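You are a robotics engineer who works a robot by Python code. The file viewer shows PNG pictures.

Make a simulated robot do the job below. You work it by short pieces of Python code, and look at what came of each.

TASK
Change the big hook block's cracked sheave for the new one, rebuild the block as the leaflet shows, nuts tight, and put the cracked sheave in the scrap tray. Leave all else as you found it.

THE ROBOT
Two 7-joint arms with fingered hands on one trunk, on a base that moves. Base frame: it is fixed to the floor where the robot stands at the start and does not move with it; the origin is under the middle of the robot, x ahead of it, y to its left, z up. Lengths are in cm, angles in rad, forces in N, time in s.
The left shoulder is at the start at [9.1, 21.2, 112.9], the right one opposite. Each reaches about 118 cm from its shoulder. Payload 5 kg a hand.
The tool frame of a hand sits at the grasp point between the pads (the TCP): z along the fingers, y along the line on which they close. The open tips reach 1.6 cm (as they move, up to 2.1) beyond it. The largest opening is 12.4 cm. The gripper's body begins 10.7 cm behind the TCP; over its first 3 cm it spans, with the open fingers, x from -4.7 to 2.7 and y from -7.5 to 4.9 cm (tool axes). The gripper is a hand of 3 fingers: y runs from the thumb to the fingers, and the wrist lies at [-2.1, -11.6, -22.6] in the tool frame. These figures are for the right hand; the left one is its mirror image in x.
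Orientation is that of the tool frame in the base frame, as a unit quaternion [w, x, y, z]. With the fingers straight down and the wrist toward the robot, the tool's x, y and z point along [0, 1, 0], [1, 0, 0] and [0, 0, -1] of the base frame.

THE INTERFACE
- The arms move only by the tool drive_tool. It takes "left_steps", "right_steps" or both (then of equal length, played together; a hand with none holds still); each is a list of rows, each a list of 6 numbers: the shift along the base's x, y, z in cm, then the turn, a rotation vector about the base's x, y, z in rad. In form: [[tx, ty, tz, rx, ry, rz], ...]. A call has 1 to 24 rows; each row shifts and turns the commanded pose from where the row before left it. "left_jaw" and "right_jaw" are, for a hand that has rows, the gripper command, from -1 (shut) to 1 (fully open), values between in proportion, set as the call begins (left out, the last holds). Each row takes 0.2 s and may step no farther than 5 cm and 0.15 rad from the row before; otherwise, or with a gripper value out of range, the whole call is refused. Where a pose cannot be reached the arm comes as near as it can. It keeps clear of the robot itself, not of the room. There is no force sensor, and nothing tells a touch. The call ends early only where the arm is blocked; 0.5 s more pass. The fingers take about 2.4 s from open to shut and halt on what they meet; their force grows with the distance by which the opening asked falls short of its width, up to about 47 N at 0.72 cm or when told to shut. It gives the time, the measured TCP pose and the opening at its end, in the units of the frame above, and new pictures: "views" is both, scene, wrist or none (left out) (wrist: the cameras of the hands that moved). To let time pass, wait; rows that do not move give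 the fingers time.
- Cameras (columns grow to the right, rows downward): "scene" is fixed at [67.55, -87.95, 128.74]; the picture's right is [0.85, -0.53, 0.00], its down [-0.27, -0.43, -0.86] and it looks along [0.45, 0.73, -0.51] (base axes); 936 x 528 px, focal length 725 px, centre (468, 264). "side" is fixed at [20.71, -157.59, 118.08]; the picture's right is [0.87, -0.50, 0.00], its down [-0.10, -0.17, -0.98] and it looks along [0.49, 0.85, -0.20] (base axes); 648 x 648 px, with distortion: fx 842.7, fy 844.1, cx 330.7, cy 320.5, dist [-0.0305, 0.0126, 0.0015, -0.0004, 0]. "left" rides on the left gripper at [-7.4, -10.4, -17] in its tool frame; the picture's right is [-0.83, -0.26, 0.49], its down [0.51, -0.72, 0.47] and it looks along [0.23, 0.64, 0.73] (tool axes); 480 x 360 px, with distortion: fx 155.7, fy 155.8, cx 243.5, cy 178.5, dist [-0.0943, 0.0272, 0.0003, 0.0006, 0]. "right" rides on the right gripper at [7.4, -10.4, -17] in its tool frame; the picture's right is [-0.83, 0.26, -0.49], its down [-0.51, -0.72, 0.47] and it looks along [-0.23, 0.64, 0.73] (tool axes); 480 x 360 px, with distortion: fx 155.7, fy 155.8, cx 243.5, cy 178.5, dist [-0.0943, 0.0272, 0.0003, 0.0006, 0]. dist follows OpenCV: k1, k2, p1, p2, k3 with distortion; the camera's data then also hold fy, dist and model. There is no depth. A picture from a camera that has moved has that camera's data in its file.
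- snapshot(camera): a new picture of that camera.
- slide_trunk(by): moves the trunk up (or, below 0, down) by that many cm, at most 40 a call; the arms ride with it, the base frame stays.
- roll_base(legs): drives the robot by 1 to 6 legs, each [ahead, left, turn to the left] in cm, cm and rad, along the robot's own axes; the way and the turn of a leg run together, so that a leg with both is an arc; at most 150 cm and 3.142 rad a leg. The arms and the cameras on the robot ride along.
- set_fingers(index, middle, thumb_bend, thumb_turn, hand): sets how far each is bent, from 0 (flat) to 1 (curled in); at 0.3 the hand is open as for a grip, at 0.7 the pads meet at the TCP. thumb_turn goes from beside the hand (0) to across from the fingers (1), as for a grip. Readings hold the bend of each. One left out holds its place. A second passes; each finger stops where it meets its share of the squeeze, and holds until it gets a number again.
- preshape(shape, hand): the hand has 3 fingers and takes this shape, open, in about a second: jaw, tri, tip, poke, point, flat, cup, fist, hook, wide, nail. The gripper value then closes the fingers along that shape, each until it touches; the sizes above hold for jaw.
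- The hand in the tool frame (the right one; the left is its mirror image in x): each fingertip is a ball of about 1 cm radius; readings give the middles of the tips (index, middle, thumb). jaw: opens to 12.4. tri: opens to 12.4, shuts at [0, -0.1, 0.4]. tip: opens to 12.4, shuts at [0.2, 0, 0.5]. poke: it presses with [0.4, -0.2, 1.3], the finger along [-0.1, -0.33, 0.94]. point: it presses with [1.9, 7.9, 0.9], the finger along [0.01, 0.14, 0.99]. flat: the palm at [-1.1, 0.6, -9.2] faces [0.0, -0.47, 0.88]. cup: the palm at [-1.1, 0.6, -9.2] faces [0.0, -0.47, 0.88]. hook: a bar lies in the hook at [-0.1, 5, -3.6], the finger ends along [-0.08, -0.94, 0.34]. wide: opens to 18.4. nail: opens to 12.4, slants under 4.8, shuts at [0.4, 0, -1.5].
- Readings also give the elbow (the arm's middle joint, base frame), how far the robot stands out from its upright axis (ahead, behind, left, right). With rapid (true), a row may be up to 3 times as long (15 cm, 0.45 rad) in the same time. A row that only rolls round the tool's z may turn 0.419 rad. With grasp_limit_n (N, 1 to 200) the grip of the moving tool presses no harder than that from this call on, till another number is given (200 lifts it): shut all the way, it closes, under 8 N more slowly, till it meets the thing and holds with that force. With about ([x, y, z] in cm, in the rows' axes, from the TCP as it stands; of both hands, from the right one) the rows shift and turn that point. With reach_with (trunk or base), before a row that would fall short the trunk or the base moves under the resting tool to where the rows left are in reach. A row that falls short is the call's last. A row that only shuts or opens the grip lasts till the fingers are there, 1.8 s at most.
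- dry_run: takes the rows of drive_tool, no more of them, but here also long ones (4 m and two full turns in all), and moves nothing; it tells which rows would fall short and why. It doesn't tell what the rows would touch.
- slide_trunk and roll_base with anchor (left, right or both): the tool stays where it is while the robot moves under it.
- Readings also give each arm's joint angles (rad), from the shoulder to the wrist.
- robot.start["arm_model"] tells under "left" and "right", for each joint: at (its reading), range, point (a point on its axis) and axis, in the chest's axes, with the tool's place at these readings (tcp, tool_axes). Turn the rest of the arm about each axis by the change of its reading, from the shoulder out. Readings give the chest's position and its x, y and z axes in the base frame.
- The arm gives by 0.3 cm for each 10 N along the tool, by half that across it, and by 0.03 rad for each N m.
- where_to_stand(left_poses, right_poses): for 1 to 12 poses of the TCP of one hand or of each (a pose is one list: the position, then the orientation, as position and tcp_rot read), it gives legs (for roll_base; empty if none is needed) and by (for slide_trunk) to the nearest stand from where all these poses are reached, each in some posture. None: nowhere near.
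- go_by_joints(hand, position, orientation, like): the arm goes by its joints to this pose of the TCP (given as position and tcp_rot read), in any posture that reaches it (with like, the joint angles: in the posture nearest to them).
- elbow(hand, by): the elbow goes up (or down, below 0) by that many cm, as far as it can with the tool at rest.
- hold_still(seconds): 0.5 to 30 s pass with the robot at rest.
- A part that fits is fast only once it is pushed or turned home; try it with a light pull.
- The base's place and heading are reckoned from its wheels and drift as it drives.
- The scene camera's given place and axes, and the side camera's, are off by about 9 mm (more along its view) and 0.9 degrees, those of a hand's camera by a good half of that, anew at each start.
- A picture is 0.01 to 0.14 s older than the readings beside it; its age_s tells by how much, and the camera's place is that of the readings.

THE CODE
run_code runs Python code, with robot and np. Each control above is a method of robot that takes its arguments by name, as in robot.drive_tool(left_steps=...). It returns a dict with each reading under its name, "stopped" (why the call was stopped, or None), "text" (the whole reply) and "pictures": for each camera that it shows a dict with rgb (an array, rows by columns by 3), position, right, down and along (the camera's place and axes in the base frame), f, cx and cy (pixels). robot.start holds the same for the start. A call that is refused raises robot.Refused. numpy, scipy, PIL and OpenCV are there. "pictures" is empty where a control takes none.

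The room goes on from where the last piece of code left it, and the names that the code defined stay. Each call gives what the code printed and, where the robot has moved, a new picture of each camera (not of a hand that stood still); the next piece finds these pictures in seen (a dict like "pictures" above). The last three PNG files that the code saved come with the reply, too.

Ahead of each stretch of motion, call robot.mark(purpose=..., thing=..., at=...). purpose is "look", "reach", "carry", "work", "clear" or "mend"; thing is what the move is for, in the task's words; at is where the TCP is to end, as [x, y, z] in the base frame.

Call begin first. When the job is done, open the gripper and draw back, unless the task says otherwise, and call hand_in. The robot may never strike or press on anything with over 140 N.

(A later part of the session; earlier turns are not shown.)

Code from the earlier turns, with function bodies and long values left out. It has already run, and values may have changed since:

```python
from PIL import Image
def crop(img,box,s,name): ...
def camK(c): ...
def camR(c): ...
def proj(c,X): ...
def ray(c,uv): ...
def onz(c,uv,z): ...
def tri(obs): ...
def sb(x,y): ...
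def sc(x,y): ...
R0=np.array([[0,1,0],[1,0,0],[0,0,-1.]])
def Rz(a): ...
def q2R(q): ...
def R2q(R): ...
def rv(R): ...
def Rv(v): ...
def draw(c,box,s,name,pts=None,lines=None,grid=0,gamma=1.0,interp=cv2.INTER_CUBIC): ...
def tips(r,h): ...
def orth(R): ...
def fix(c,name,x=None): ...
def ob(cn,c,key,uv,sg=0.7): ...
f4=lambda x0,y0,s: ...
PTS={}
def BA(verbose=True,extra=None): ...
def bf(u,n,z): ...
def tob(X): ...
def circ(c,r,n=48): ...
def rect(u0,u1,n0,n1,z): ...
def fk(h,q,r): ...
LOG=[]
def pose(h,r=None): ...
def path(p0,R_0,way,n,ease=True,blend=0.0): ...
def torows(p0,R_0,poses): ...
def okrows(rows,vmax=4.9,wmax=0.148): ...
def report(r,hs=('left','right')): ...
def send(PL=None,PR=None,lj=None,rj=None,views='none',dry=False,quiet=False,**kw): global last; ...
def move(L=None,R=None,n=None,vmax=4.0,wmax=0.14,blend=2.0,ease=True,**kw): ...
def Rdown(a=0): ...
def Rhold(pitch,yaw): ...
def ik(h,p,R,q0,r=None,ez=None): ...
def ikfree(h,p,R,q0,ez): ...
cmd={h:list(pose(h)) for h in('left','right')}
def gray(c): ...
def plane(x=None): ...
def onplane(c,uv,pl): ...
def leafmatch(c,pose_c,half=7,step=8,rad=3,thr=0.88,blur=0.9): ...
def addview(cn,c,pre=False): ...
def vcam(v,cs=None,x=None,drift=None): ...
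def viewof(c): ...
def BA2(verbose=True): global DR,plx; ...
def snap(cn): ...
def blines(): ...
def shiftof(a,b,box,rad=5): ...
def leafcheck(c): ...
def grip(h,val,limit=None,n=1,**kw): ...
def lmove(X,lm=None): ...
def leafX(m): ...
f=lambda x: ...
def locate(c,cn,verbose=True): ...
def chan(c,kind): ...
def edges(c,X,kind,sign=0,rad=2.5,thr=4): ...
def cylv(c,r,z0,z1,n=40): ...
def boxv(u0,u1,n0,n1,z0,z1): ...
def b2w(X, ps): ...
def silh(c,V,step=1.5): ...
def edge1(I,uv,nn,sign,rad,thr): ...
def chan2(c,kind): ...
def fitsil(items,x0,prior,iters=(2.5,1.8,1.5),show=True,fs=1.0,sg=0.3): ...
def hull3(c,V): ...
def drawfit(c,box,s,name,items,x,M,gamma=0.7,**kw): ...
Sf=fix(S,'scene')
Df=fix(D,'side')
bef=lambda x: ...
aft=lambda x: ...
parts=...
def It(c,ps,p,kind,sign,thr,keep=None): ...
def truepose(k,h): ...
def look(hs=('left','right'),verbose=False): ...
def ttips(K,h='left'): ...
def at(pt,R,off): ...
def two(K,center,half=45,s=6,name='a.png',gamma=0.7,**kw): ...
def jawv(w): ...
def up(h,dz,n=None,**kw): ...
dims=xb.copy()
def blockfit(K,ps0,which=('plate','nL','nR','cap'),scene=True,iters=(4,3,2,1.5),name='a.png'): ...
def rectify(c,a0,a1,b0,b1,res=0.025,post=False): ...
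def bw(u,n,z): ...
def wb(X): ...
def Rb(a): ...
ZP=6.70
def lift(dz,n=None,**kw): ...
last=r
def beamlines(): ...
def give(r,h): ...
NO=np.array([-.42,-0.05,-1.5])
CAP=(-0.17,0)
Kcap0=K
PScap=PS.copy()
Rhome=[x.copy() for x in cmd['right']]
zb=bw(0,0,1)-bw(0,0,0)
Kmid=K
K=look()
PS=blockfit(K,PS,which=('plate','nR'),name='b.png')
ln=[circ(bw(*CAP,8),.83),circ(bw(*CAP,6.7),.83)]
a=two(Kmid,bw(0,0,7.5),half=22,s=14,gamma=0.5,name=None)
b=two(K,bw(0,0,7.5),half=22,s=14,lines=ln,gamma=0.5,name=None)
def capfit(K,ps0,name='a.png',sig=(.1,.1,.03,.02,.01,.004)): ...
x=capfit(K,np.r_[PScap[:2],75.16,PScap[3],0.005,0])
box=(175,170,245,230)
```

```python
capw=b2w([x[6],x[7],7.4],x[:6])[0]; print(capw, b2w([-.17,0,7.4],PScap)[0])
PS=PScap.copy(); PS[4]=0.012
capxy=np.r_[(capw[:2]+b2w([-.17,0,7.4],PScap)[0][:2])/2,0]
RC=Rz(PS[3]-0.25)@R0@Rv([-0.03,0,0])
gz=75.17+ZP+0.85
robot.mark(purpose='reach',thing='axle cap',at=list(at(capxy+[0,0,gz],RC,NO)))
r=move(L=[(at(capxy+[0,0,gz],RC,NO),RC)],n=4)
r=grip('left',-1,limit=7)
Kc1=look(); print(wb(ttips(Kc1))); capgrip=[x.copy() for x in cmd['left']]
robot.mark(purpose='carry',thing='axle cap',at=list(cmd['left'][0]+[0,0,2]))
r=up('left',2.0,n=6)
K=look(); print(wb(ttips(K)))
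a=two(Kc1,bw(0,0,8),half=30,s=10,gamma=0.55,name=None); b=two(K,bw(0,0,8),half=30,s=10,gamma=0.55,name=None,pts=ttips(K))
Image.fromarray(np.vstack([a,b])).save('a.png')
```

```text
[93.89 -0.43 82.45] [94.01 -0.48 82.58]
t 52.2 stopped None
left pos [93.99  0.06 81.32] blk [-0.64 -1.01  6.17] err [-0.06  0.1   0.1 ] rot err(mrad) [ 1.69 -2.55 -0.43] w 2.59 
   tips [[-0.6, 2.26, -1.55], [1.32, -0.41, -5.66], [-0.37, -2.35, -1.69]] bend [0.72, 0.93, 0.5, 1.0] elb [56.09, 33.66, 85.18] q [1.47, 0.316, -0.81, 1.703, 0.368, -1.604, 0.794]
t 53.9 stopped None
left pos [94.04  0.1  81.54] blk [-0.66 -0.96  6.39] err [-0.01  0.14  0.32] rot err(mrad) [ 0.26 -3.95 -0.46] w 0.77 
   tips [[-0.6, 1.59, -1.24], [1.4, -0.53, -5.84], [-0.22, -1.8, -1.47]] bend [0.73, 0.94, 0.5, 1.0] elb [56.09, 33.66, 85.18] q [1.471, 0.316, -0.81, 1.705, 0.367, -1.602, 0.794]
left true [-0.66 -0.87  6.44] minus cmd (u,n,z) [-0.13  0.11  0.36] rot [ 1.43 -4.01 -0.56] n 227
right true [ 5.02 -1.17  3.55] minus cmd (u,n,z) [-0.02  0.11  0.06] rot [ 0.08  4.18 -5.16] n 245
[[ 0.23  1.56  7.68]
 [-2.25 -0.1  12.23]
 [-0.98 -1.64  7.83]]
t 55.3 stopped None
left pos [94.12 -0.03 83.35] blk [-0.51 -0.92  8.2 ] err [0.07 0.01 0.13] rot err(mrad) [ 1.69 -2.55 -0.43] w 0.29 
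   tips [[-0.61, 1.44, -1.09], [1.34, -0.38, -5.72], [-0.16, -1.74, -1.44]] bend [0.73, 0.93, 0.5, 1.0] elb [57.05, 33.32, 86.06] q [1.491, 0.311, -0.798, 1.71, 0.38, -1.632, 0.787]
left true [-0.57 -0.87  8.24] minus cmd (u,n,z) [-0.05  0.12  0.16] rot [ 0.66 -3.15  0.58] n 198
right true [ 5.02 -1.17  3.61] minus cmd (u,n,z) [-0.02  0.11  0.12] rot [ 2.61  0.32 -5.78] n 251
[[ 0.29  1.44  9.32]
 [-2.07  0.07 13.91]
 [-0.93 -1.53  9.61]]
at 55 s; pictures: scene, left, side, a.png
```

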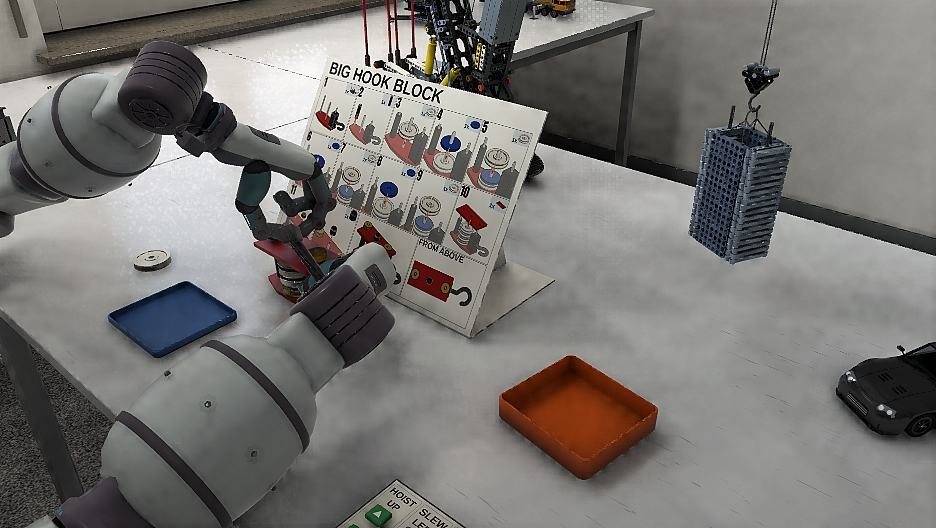

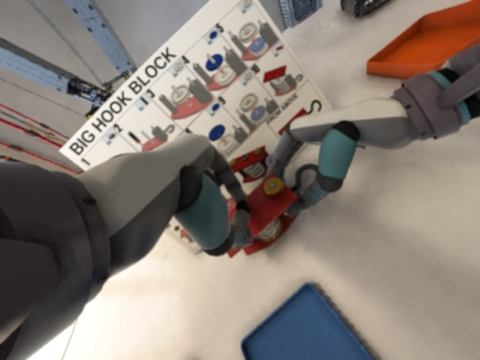

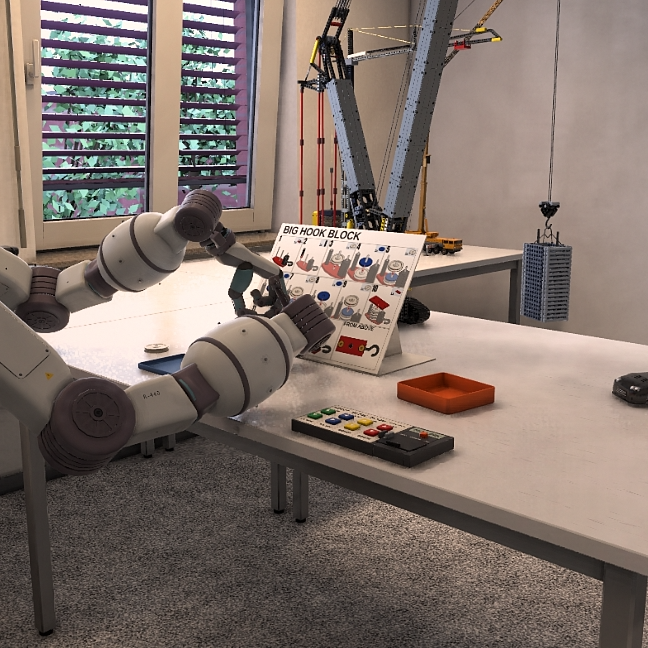

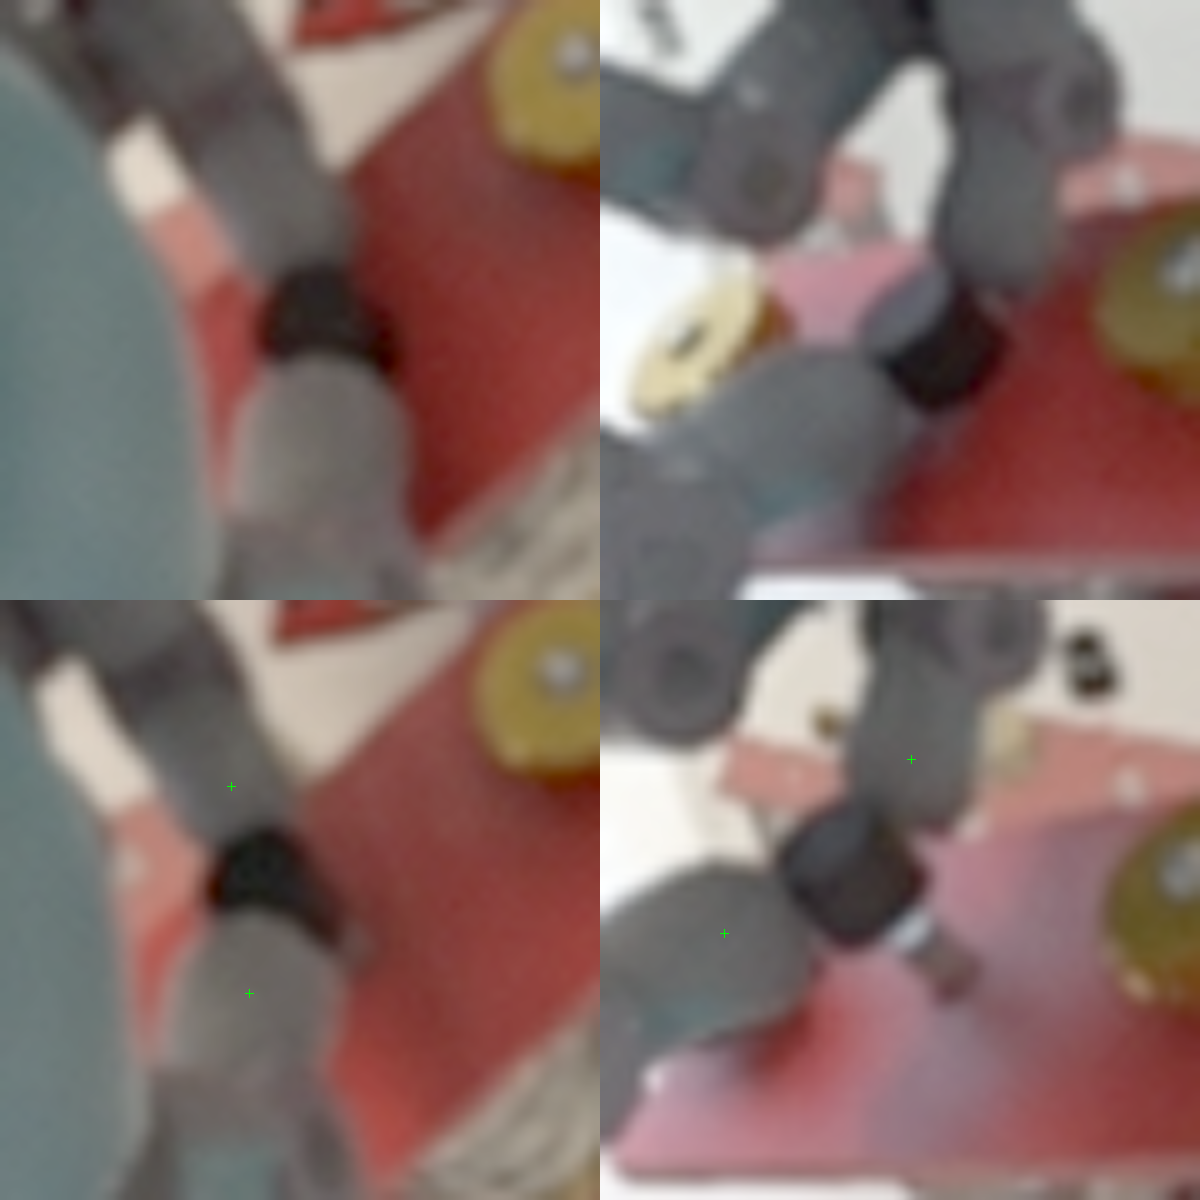

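```python
Kcap_off=K; capoff=[x.copy() for x in cmd['left']]
TC=np.mean([PTS[k] for k in('tr_fl','tr_fr','tr_nl','tr_nr')],0); th=0.303
def tf(u,n,z): return np.array([TC[0]+u*np.sin(th)+n*np.cos(th),TC[1]-u*np.cos(th)+n*np.sin(th),75.15+z])
capspot=tf(3.6,1.6,0.2); print(TC,capspot)
p=at(capspot+[0,0,1.1],RC,NO)
q=np.array(last['left_joint angles'])
for f in (0.33,0.66,1):
    q,e,pts=ik('left',cmd['left'][0]*(1-f)+p*f,RC,q); print(q,round(e,2),pts[3],pts[5])
move(L=[(cmd['left'][0]+[-1,0,1.5],RC),(p+[1,0,6],RC),(p,RC)],dry=True)
print(onz(Sf,[(0,312),(230,527)],75.15), onz(Df,[(0,345),(14,352),(648,556),(0,338),(100,322),(252,300)],75.15))
```

```text
[76.64  1.24 76.05] [79.24 -1.72 75.35]
[ 1.41  0.34 -0.82  1.83  0.34 -1.66  0.84] 0.0 [54.37 34.63 83.14] [ 76.99   1.92 102.68]
[ 1.34  0.37 -0.85  1.94  0.3  -1.69  0.9 ] 0.0 [51.71 35.82 80.76] [72.13  1.51 99.96]
[ 1.26  0.39 -0.89  2.04  0.24 -1.71  0.95] 0.0 [48.83 36.89 78.55] [67.13  1.08 97.14]
every row is in reach
left fingertips at the last pose, as now bent (base frame): [[80.6, -1.8, 76.3], [78.7, 0.1, 80.8], [77.4, -1.3, 76.5]]
[[ 57.11  15.79  75.15]
 [ 73.34 -36.71  75.15]] [[  48.22   40.36   75.15]
 [  49.81   31.78   75.15]
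 [  93.25 -100.48   75.15]
 [  49.37   47.99   75.15]
 [  74.69   55.26   75.15]
 [ 121.97   65.86   75.15]]
at 55 s; pictures: scene, side
```

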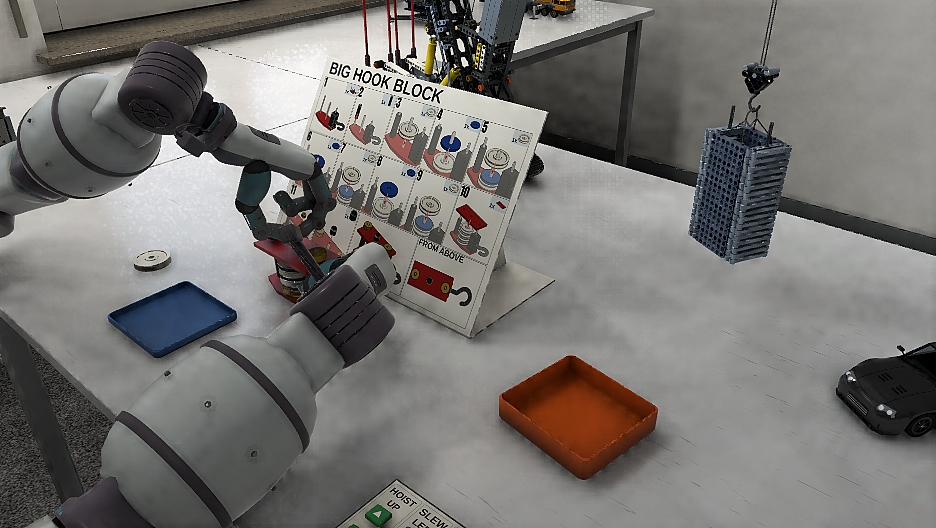

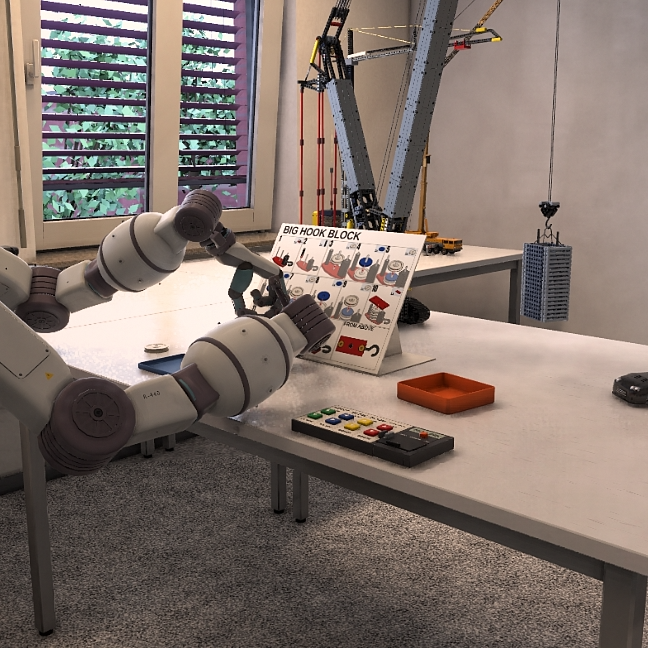

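```python
robot.mark(purpose='carry',thing='axle cap',at=list(p))
r=up('left',1.5,n=3,quiet=True)
r=robot.elbow(hand='left',by=12); last=r; print(r['stopped']); report(r,['left'])
p_hi=p+[0,0,1.6]
r=move(L=[(p+[3,0,7],RC),(p+[0,0,4],RC),(p_hi,RC)],vmax=2.2,blend=2.5)
K=look(['left'])
cS=fix(snap('scene'),'scene')
Image.fromarray(np.hstack([two(K,capspot+[0,0,2],half=40,s=7,name=None,gamma=.6,pts=[capspot]),draw(cS,(160,260,240,340),7,None,gamma=.6,pts=[capspot])])).save('a.png')
```

```text
None
t 57.9 stopped None
left pos [94.07  0.06 84.83] blk [-0.61 -0.94  9.68] err [0.02 0.1  0.11] rot err(mrad) [ 1.69 -2.55 -0.43] w 0.02 
   tips [[-0.68, 0.61, -1.51], [1.14, -0.29, -7.07], [-0.11, -1.31, -1.79]] bend [0.76, 1.0, 0.5, 1.0] elb [60.77, 40.51, 99.05] q [1.819, 0.485, -1.234, 1.716, 0.679, -1.468, 1.096]
t 60.8 stopped None
left pos [79.25 -1.14 76.64] blk [ -3.93 -15.43   1.49] err [-0.09  0.16  0.09] rot err(mrad) [ 1.69 -2.55 -0.43] w 0.02 
   tips [[-0.76, 0.61, -1.42], [1.14, -0.29, -7.07], [0.0, -1.19, -1.66]] bend [0.76, 1.0, 0.52, 1.0] elb [56.42, 43.8, 93.23] q [1.655, 0.564, -1.319, 2.054, 0.51, -1.583, 1.325]
left true [ -3.93 -15.37   1.58] minus cmd (u,n,z) [-0.17  0.03  0.18] rot [ 2.04 -3.56  0.48] n 182
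at 61 s; pictures: scene, left, side, a.png
```

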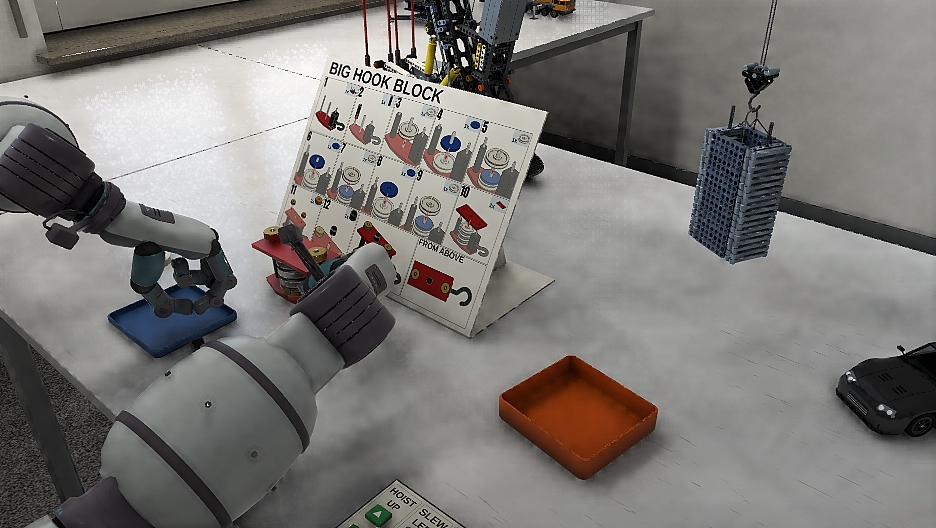

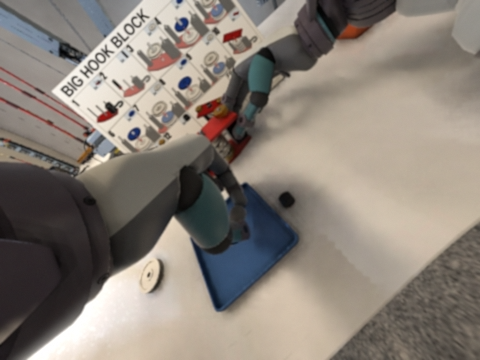

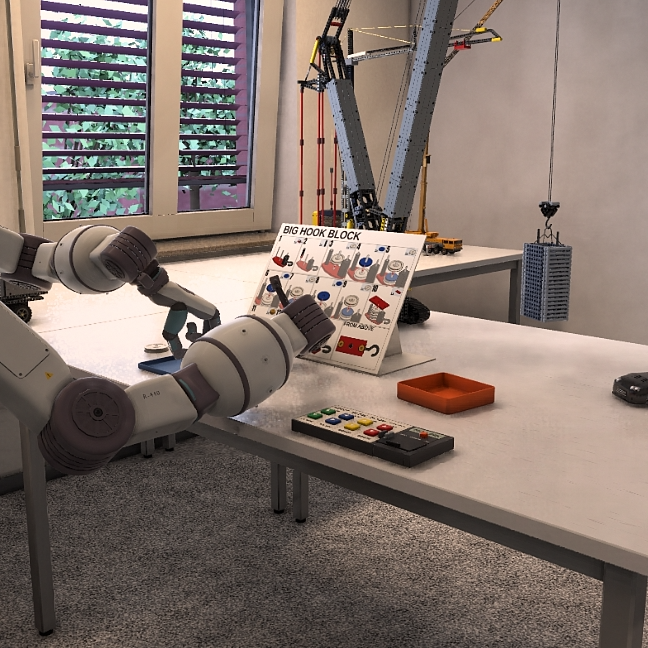

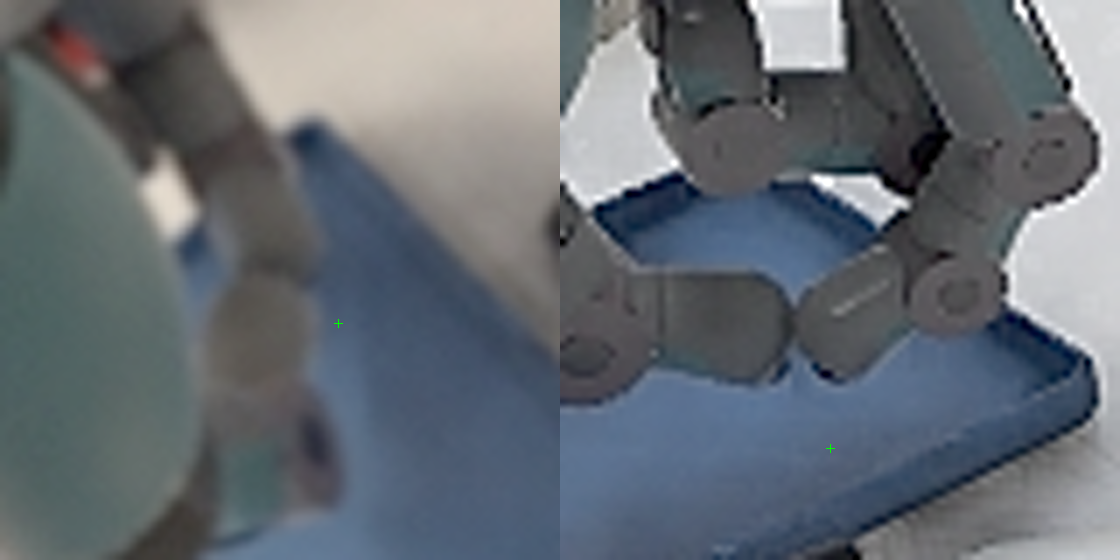

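```python
K=look(); cS=fix(snap('scene'),'scene')
X,e=tri([(K['left'],(287,199.5)),(cS,(197.5,344))]); print(X,e,onz(K['left'],(287,199.5),75.9))
ims=[]
for c in(K['left'],K['right'],cS):
    u,v=proj(c,X)[0].astype(int); print(u,v); ims.append(draw(c,(u-16,v-16,u+16,v+16),15,None,gamma=.5,grid=5))
Image.fromarray(np.hstack(ims)).save('a.png'); Image.fromarray(K['right']['rgb']).resize((960,720)).save('b.png')
```

```text
left true [ -3.92 -15.36   1.58] minus cmd (u,n,z) [-0.17  0.03  0.17] rot [ 2.05 -3.5   0.48] n 181
right true [ 5.04 -1.18  3.61] minus cmd (u,n,z) [-0.    0.1   0.11] rot [ 0.38  1.78 -6.28] n 282
[77.8  -7.28 75.95] [array([-0.6, -0.7]), array([-0.7,  0.7])] [77.7 -7.3 75.9]
286 198
180 404
196 344
at 61 s; pictures: a.png, b.png
```

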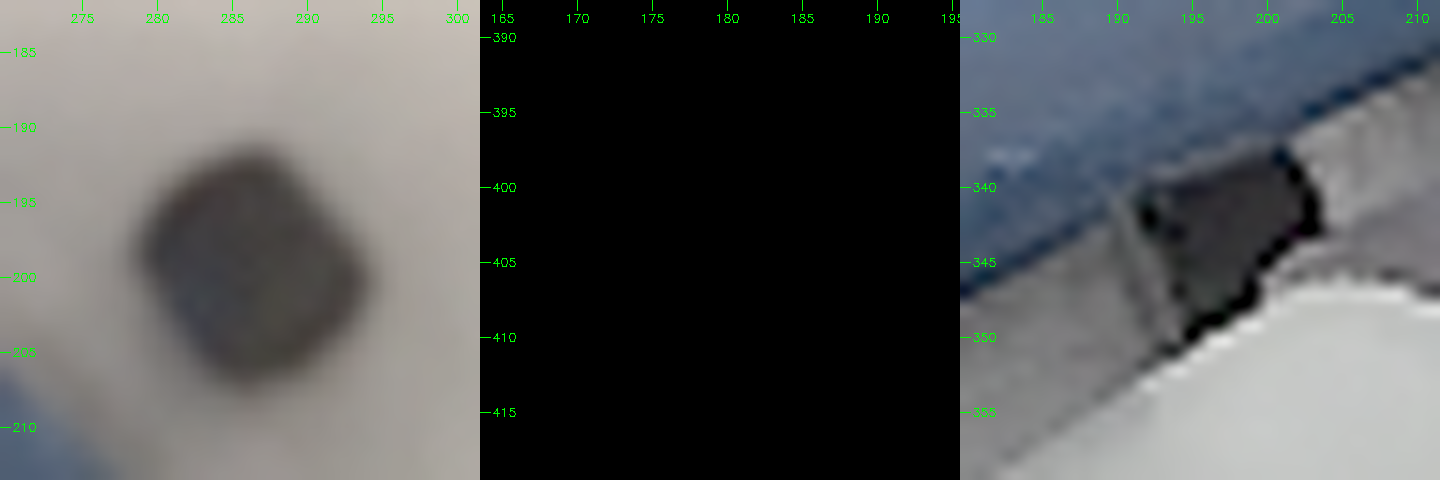

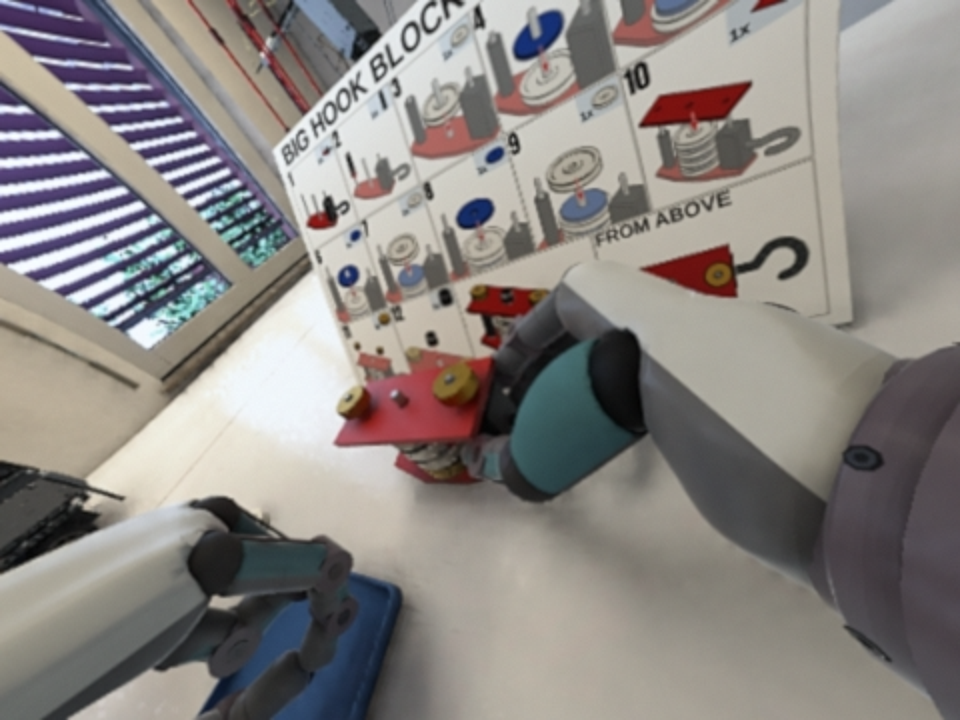

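```python
capX=X.copy()
NUTO=np.array([0.35,0.12,0.42])
NL=(-4.77,0); NR=(4.77,0)
PS=PScap.copy(); PS[4]=0.012
robot.mark(purpose='reach',thing='left nut',at=list(at(bw(*NL,ZP+1.2),Rb(-2.6),NUTO)))
r=move(L=[(cmd['left'][0]+[0.5,0.5,5],RC),(bw(-6,-7,14),Rb(-0.9))],blend=2.5,quiet=True)
r=robot.preshape(shape='jaw',hand='left'); last=r
K1=look(); x1=blockfit(K1,PS,which=('plate','nL','nR'),name='b.png')
rows=path(*cmd['left'],[(at(bw(*NL,ZP+4.0),Rb(-2.6),NUTO),Rb(-2.6))],16)
rows+= [(at(bw(*NL,ZP+1.2),Rb(a),NUTO),Rb(a)) for a in np.linspace(-2.6,0.6,8)]
send(PL=rows,dry=True)
```

```text
left true [-6.47 -7.7  14.14] minus cmd (u,n,z) [-0.    0.04  0.21] rot [ 0.08 -8.67 -0.48] n 36
right true [ 5.04 -1.26  3.53] minus cmd (u,n,z) [-0.    0.02  0.03] rot [-0.43  2.07 -3.97] n 290
n [59, 9, 17, 75, 20, 39, 50, 19, 24] med 0.23790169941800593
pose [93.927, -0.615, 75.157, 0.297, 0.006, -0.003] [0.028, 0.028, 0.014, 0.002, 0.004, 0.002]
every row is in reach
left fingertips at the last pose, as now bent (base frame): [[98.5, 8.4, 83.3], [96.5, 9.8, 83.1], [88.3, -1.4, 83.3]]
at 64 s; pictures: scene, left, side, b.png
```

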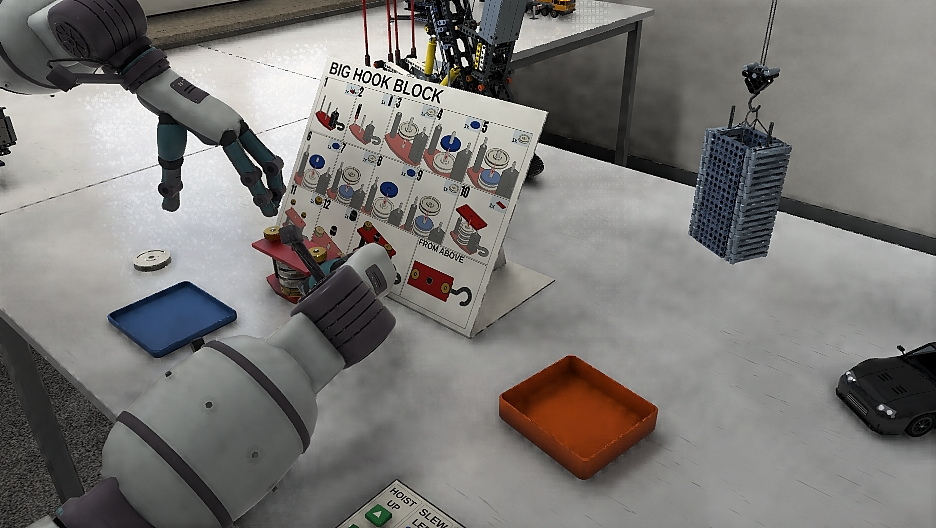

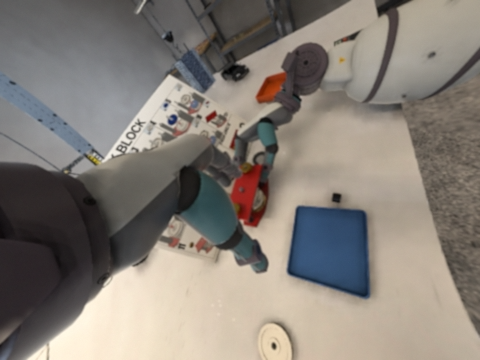

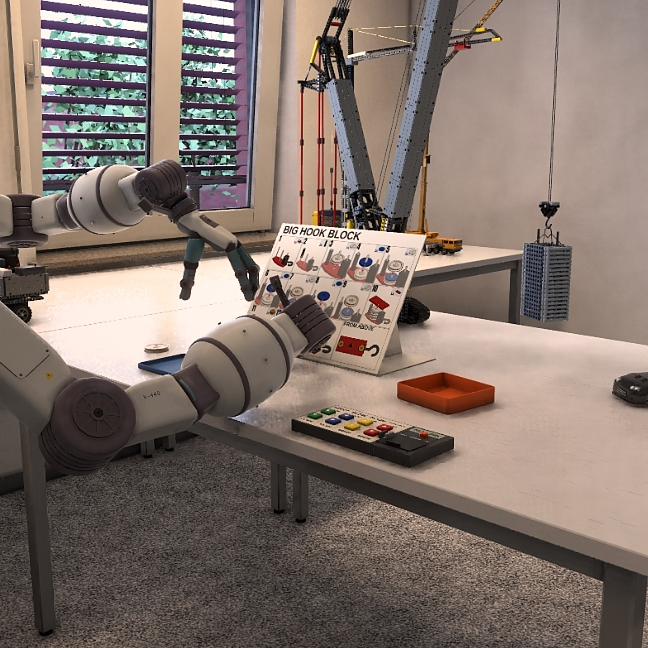

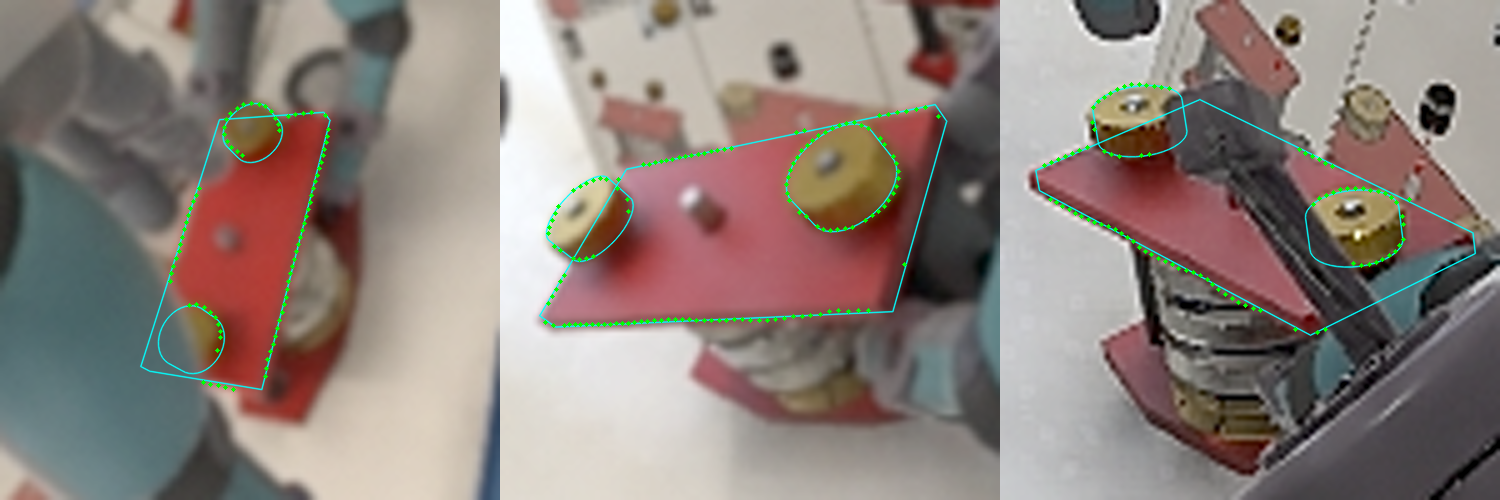

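```python
PS=x1.copy()
OFF=np.array([-0.02,0.07,0.13])   # where the left hand really is, less where it is told
def nutpose(c,z,a,tilt=-0.02,off=None):
    R=Rb(a)@Rv([tilt,0,0]); return (at(bw(c[0],c[1],z),R,NUTO if off is None else off)-OFF,R)
r=move(L=[nutpose(NL,ZP+4.5,-2.2),nutpose(NL,ZP+2.9,-2.65)],lj=jawv(3.5),blend=1.5)
K=look(); x1=blockfit(K,PS,which=('plate','nL','nR'),name='b.png'); print(wb(ttips(K)))
two(K,bw(-4.77,0,8),half=40,s=8,pts=ttips(K),lines=[circ(bw(*NL,8.03),1.27)],gamma=0.6)
```

```text
t 67.8 stopped None
left pos [92.31  4.24 85.14] blk [-5.13 -1.36  9.99] err [-0.02  0.01  0.11] rot err(mrad) [-5.08  1.1   4.83] w 3.48 
   tips [[-0.76, 2.74, 0.58], [1.66, 2.72, 0.51], [-0.01, -2.91, 0.38]] bend [0.59, 0.59, 0.59, 1.0] elb [64.33, 33.72, 102.63] q [1.909, 0.337, -1.166, 1.025, 1.869, -1.773, -1.621]
left true [-5.11 -1.27 10.06] minus cmd (u,n,z) [-0.    0.08  0.18] rot [-3.78 -0.91  5.61] n 50
right true [ 5.02 -1.25  3.51] minus cmd (u,n,z) [-0.02  0.03  0.02] rot [-1.44  0.55 -4.62] n 276
n [0, 0, 0, 49, 3, 34, 45, 3, 24] med 0.1732141427870474
pose [93.976, -0.601, 75.212, 0.299, 0.024, 0.002] [0.041, 0.075, 0.035, 0.003, 0.005, 0.003]
[[-4.42 -2.75  9.54]
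 [-2.31 -1.58  9.62]
 [-6.46  2.57  9.62]]
at 68 s; pictures: scene, left, side, b.png, a.png
```

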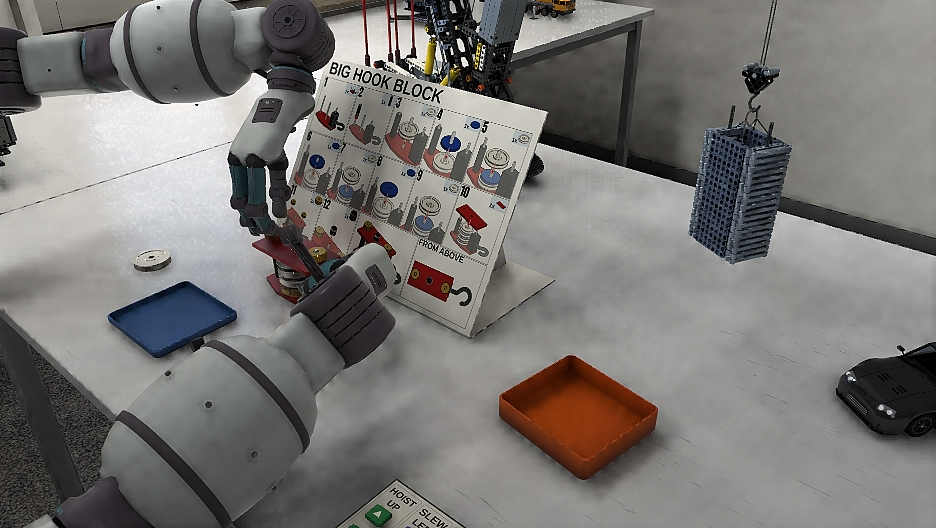

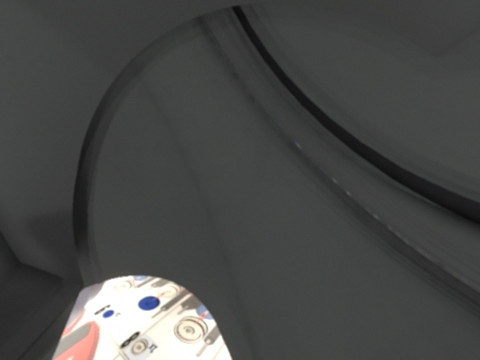

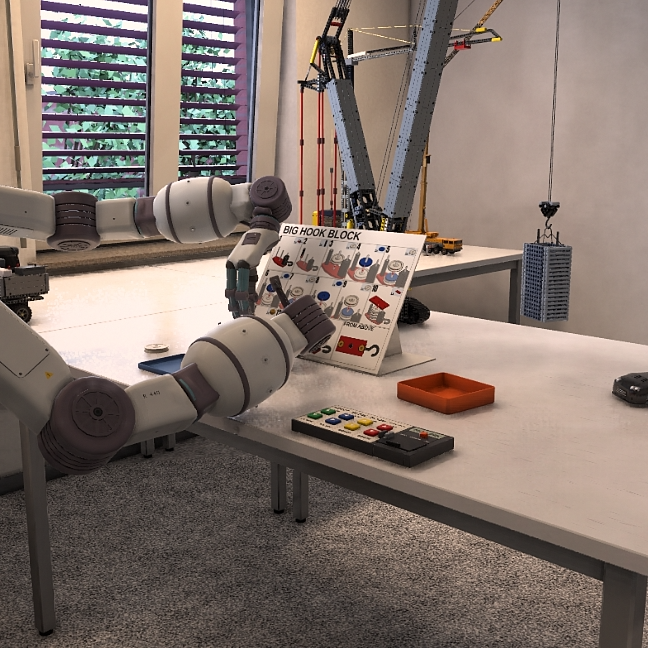

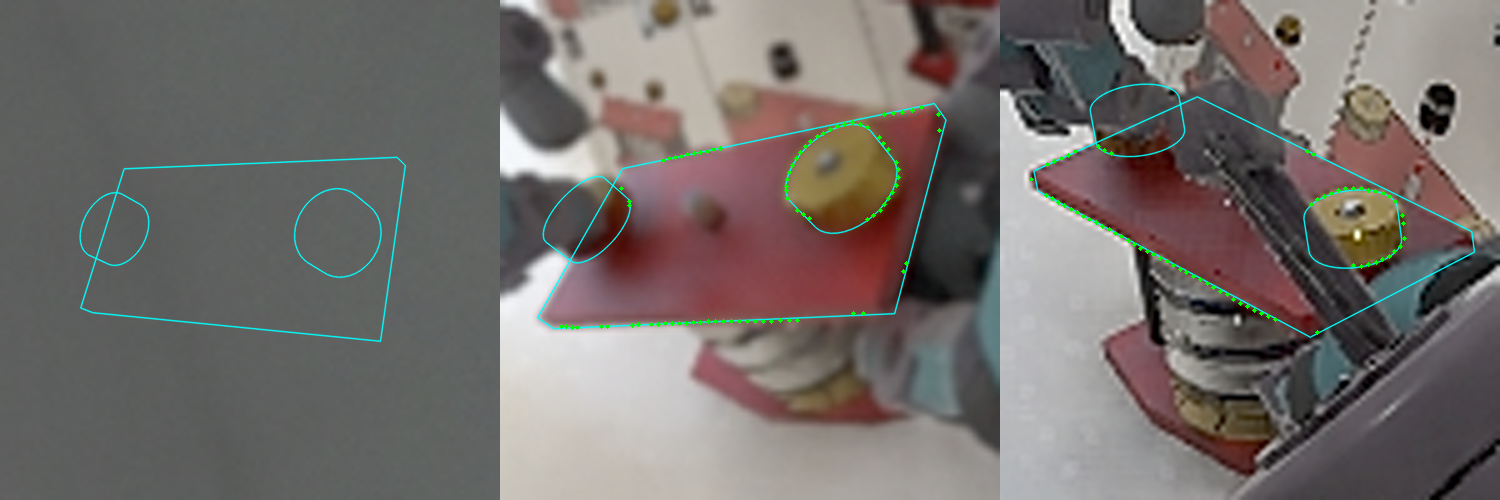

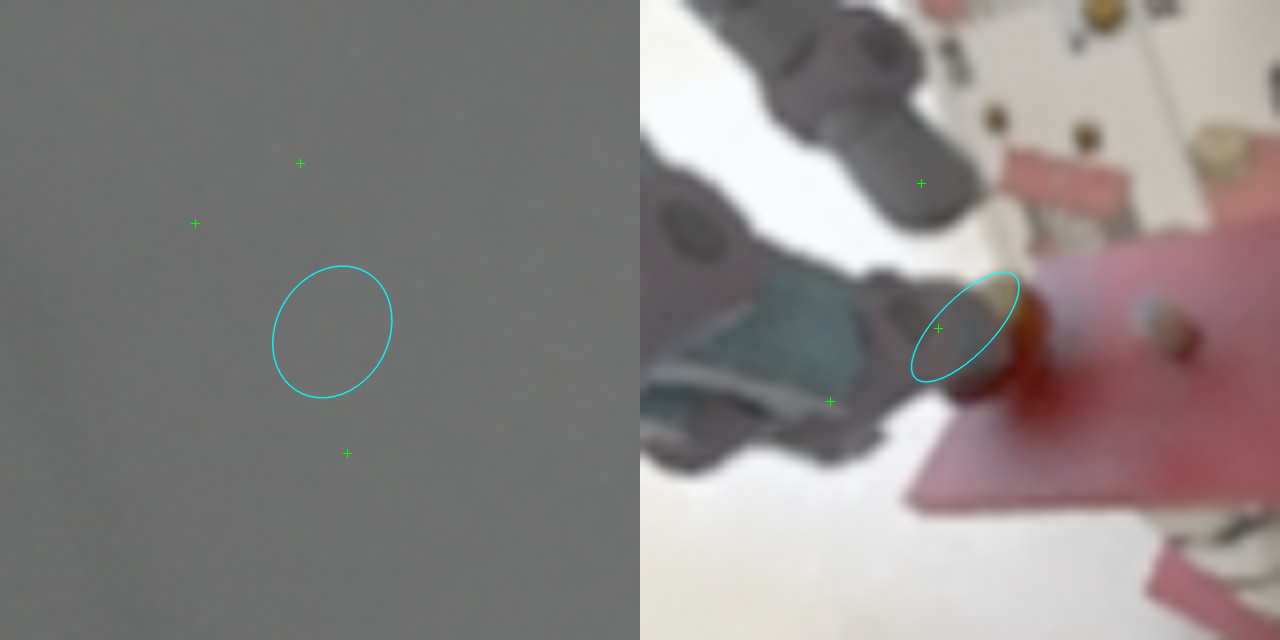

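```python
r=move(L=[nutpose(NL,ZP+1.12,-2.65)],n=4)
print(wb(tips(last,'left')))
robot.mark(purpose='work',thing='left nut (unscrew)',at=list(cmd['left'][0]))
r=grip('left',-1,limit=18)
print(wb(tips(last,'left')))
K=look(['right']); cS=fix(snap('scene'),'scene'); K['scene']=cS
two(K,bw(-4.77,0,8),half=35,s=9,pts=tips(last,'left'),lines=[circ(bw(*NL,8.03),1.27)],gamma=0.6)
```

```text
t 69.1 stopped None
left pos [92.21  4.32 83.38] blk [-5.23 -1.43  8.23] err [-0.13  0.1   0.13] rot err(mrad) [-3.25  0.27 -3.32] w 3.48 
   tips [[-0.76, 2.74, 0.58], [1.66, 2.72, 0.51], [-0.01, -2.91, 0.38]] bend [0.59, 0.59, 0.59, 1.0] elb [64.29, 33.62, 101.71] q [1.89, 0.333, -1.168, 1.014, 1.854, -1.768, -1.646]
[[-4.58 -2.94  7.72]
 [-2.45 -1.78  7.79]
 [-6.57  2.41  7.79]]
t 70.6 stopped None
left pos [92.15  4.2  83.72] blk [-5.14 -1.52  8.57] err [-0.19 -0.02  0.47] rot err(mrad) [-6.97  1.76 -7.78] w 0.97 
   tips [[-0.88, 1.09, 0.65], [1.57, 1.22, 0.77], [-0.01, -3.03, 0.49]] bend [0.66, 0.67, 0.6, 1.0] elb [64.12, 33.61, 102.16] q [1.892, 0.332, -1.166, 1.016, 1.857, -1.77, -1.644]
[[-5.36 -1.63  7.96]
 [-3.13 -0.6   7.85]
 [-6.51  2.43  8.01]]
right true [ 5.05 -1.28  3.67] minus cmd (u,n,z) [0.01 0.01 0.17] rot [ 2.08  0.88 -5.91] n 269
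at 71 s; pictures: scene, left, side, a.png
```

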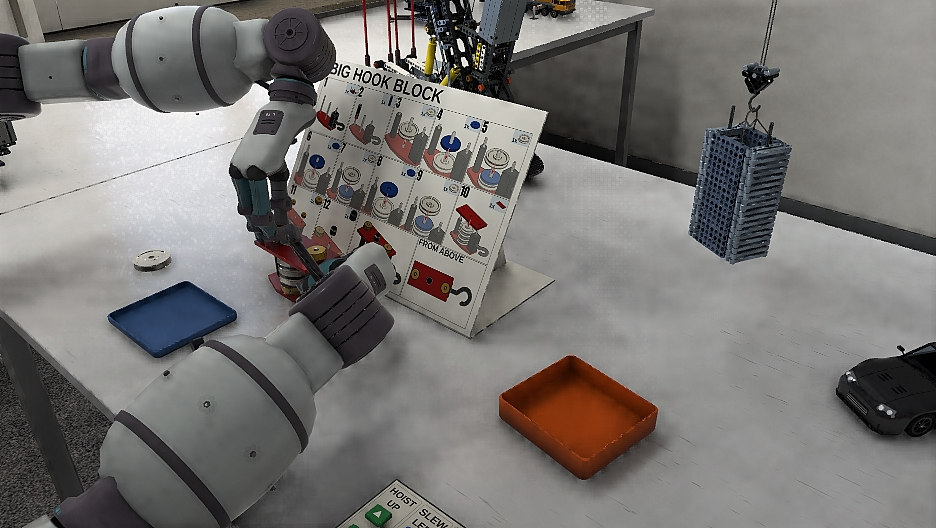

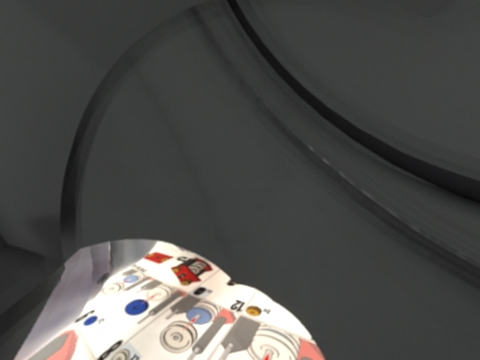

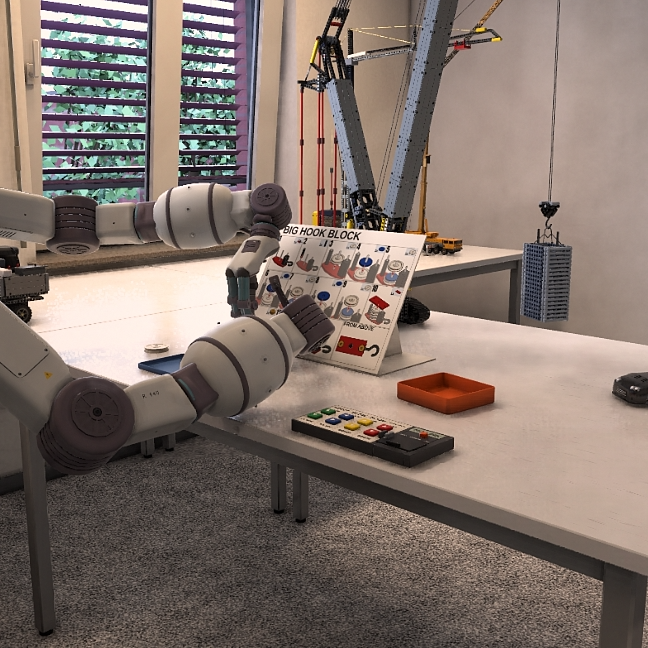

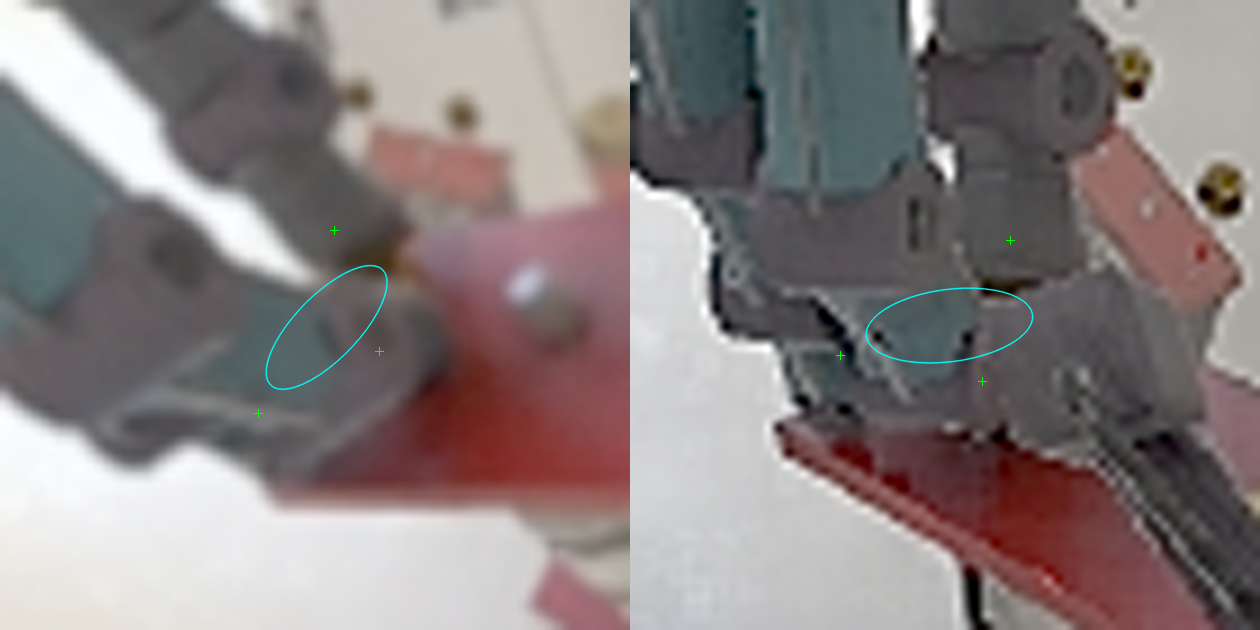

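```python
def circum(T):
    T=np.array(T,float); A=2*(T[1:,:2]-T[0,:2]); b=(T[1:,:2]**2).sum(1)-(T[0,:2]**2).sum(); c=np.linalg.solve(A,b)
    return np.r_[c,T[:,2].mean()],np.linalg.norm(T[0,:2]-c)
def ease(n,a=0.2):
    t=np.arange(1,n+1)/n; v=1/(1-a); return np.where(t<a,v*t*t/(2*a),np.where(t>1-a,1-v*(1-t)**2/(2*a),v*(t-a/2)))
def roll(dang,n,off,dp=(0,0,0),axis=None,tdp=1.0,dz=0.0,**kw):
    """turn the left hand about the vertical through the tool point off; that point shifts by dp (within the first tdp of the way) and dz"""
    global last
    ax=np.array([0,0,1.]) if axis is None else axis/np.linalg.norm(axis)
    p0,R_=cmd['left']; ab=R_@np.array(off,float); c0=p0+ab; rows=[]; s0=0; c_prev=c0
    for s in ease(n):
        c=c0+np.array(dp)*min(1,s/tdp)+ax*dz*s
        rows.append([float(v) for v in np.r_[c-c_prev,ax*dang*(s-s0)]]); s0=s; c_prev=c
    r=robot.drive_tool(left_steps=rows,about=[float(v) for v in ab],views='none',**kw); last=r
    R1=Rv(ax*dang)@R_; cmd['left']=[c_prev-R1@np.array(off,float),R1]
    LOG.append((r,{h:[x.copy() for x in cmd[h]] for h in cmd}))
    if r['stopped']: print('STOPPED',r['text'])
    report(r,['left']); return r
off,rad=circum(last['left_fingertips']); print(off,rad)
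cw=cmd['left'][0]+OFF+cmd['left'][1]@off; dp=bw(*NL,7.9)-cw; dp[2]=0.22; dp[:2]*=0.8; print(dp)
try:
    r=roll(3.3,24,off,dp,tdp=0.3,dz=0.05)
except robot.Refused as e: print(e)
```

```text
[ 0.45 -0.78  0.64] 2.2946394860602264
[-0.56 -0.45  0.22]
t 76.1 stopped None
left pos [93.4   4.26 84.2 ] blk [-4.82 -0.31  9.05] err [-0.06 -0.1   0.68] rot err(mrad) [ 0.3  -2.63  4.04] w 0.0 
   tips [[-0.78, -0.9, -0.12], [1.88, 1.74, 1.07], [1.18, 0.25, -0.27]] bend [0.74, 0.62, 0.72, 1.0] elb [63.4, 34.02, 100.4] q [1.871, 0.344, -1.293, 1.552, 0.656, -2.021, 1.895]
at 76 s; pictures: scene, left, side
```

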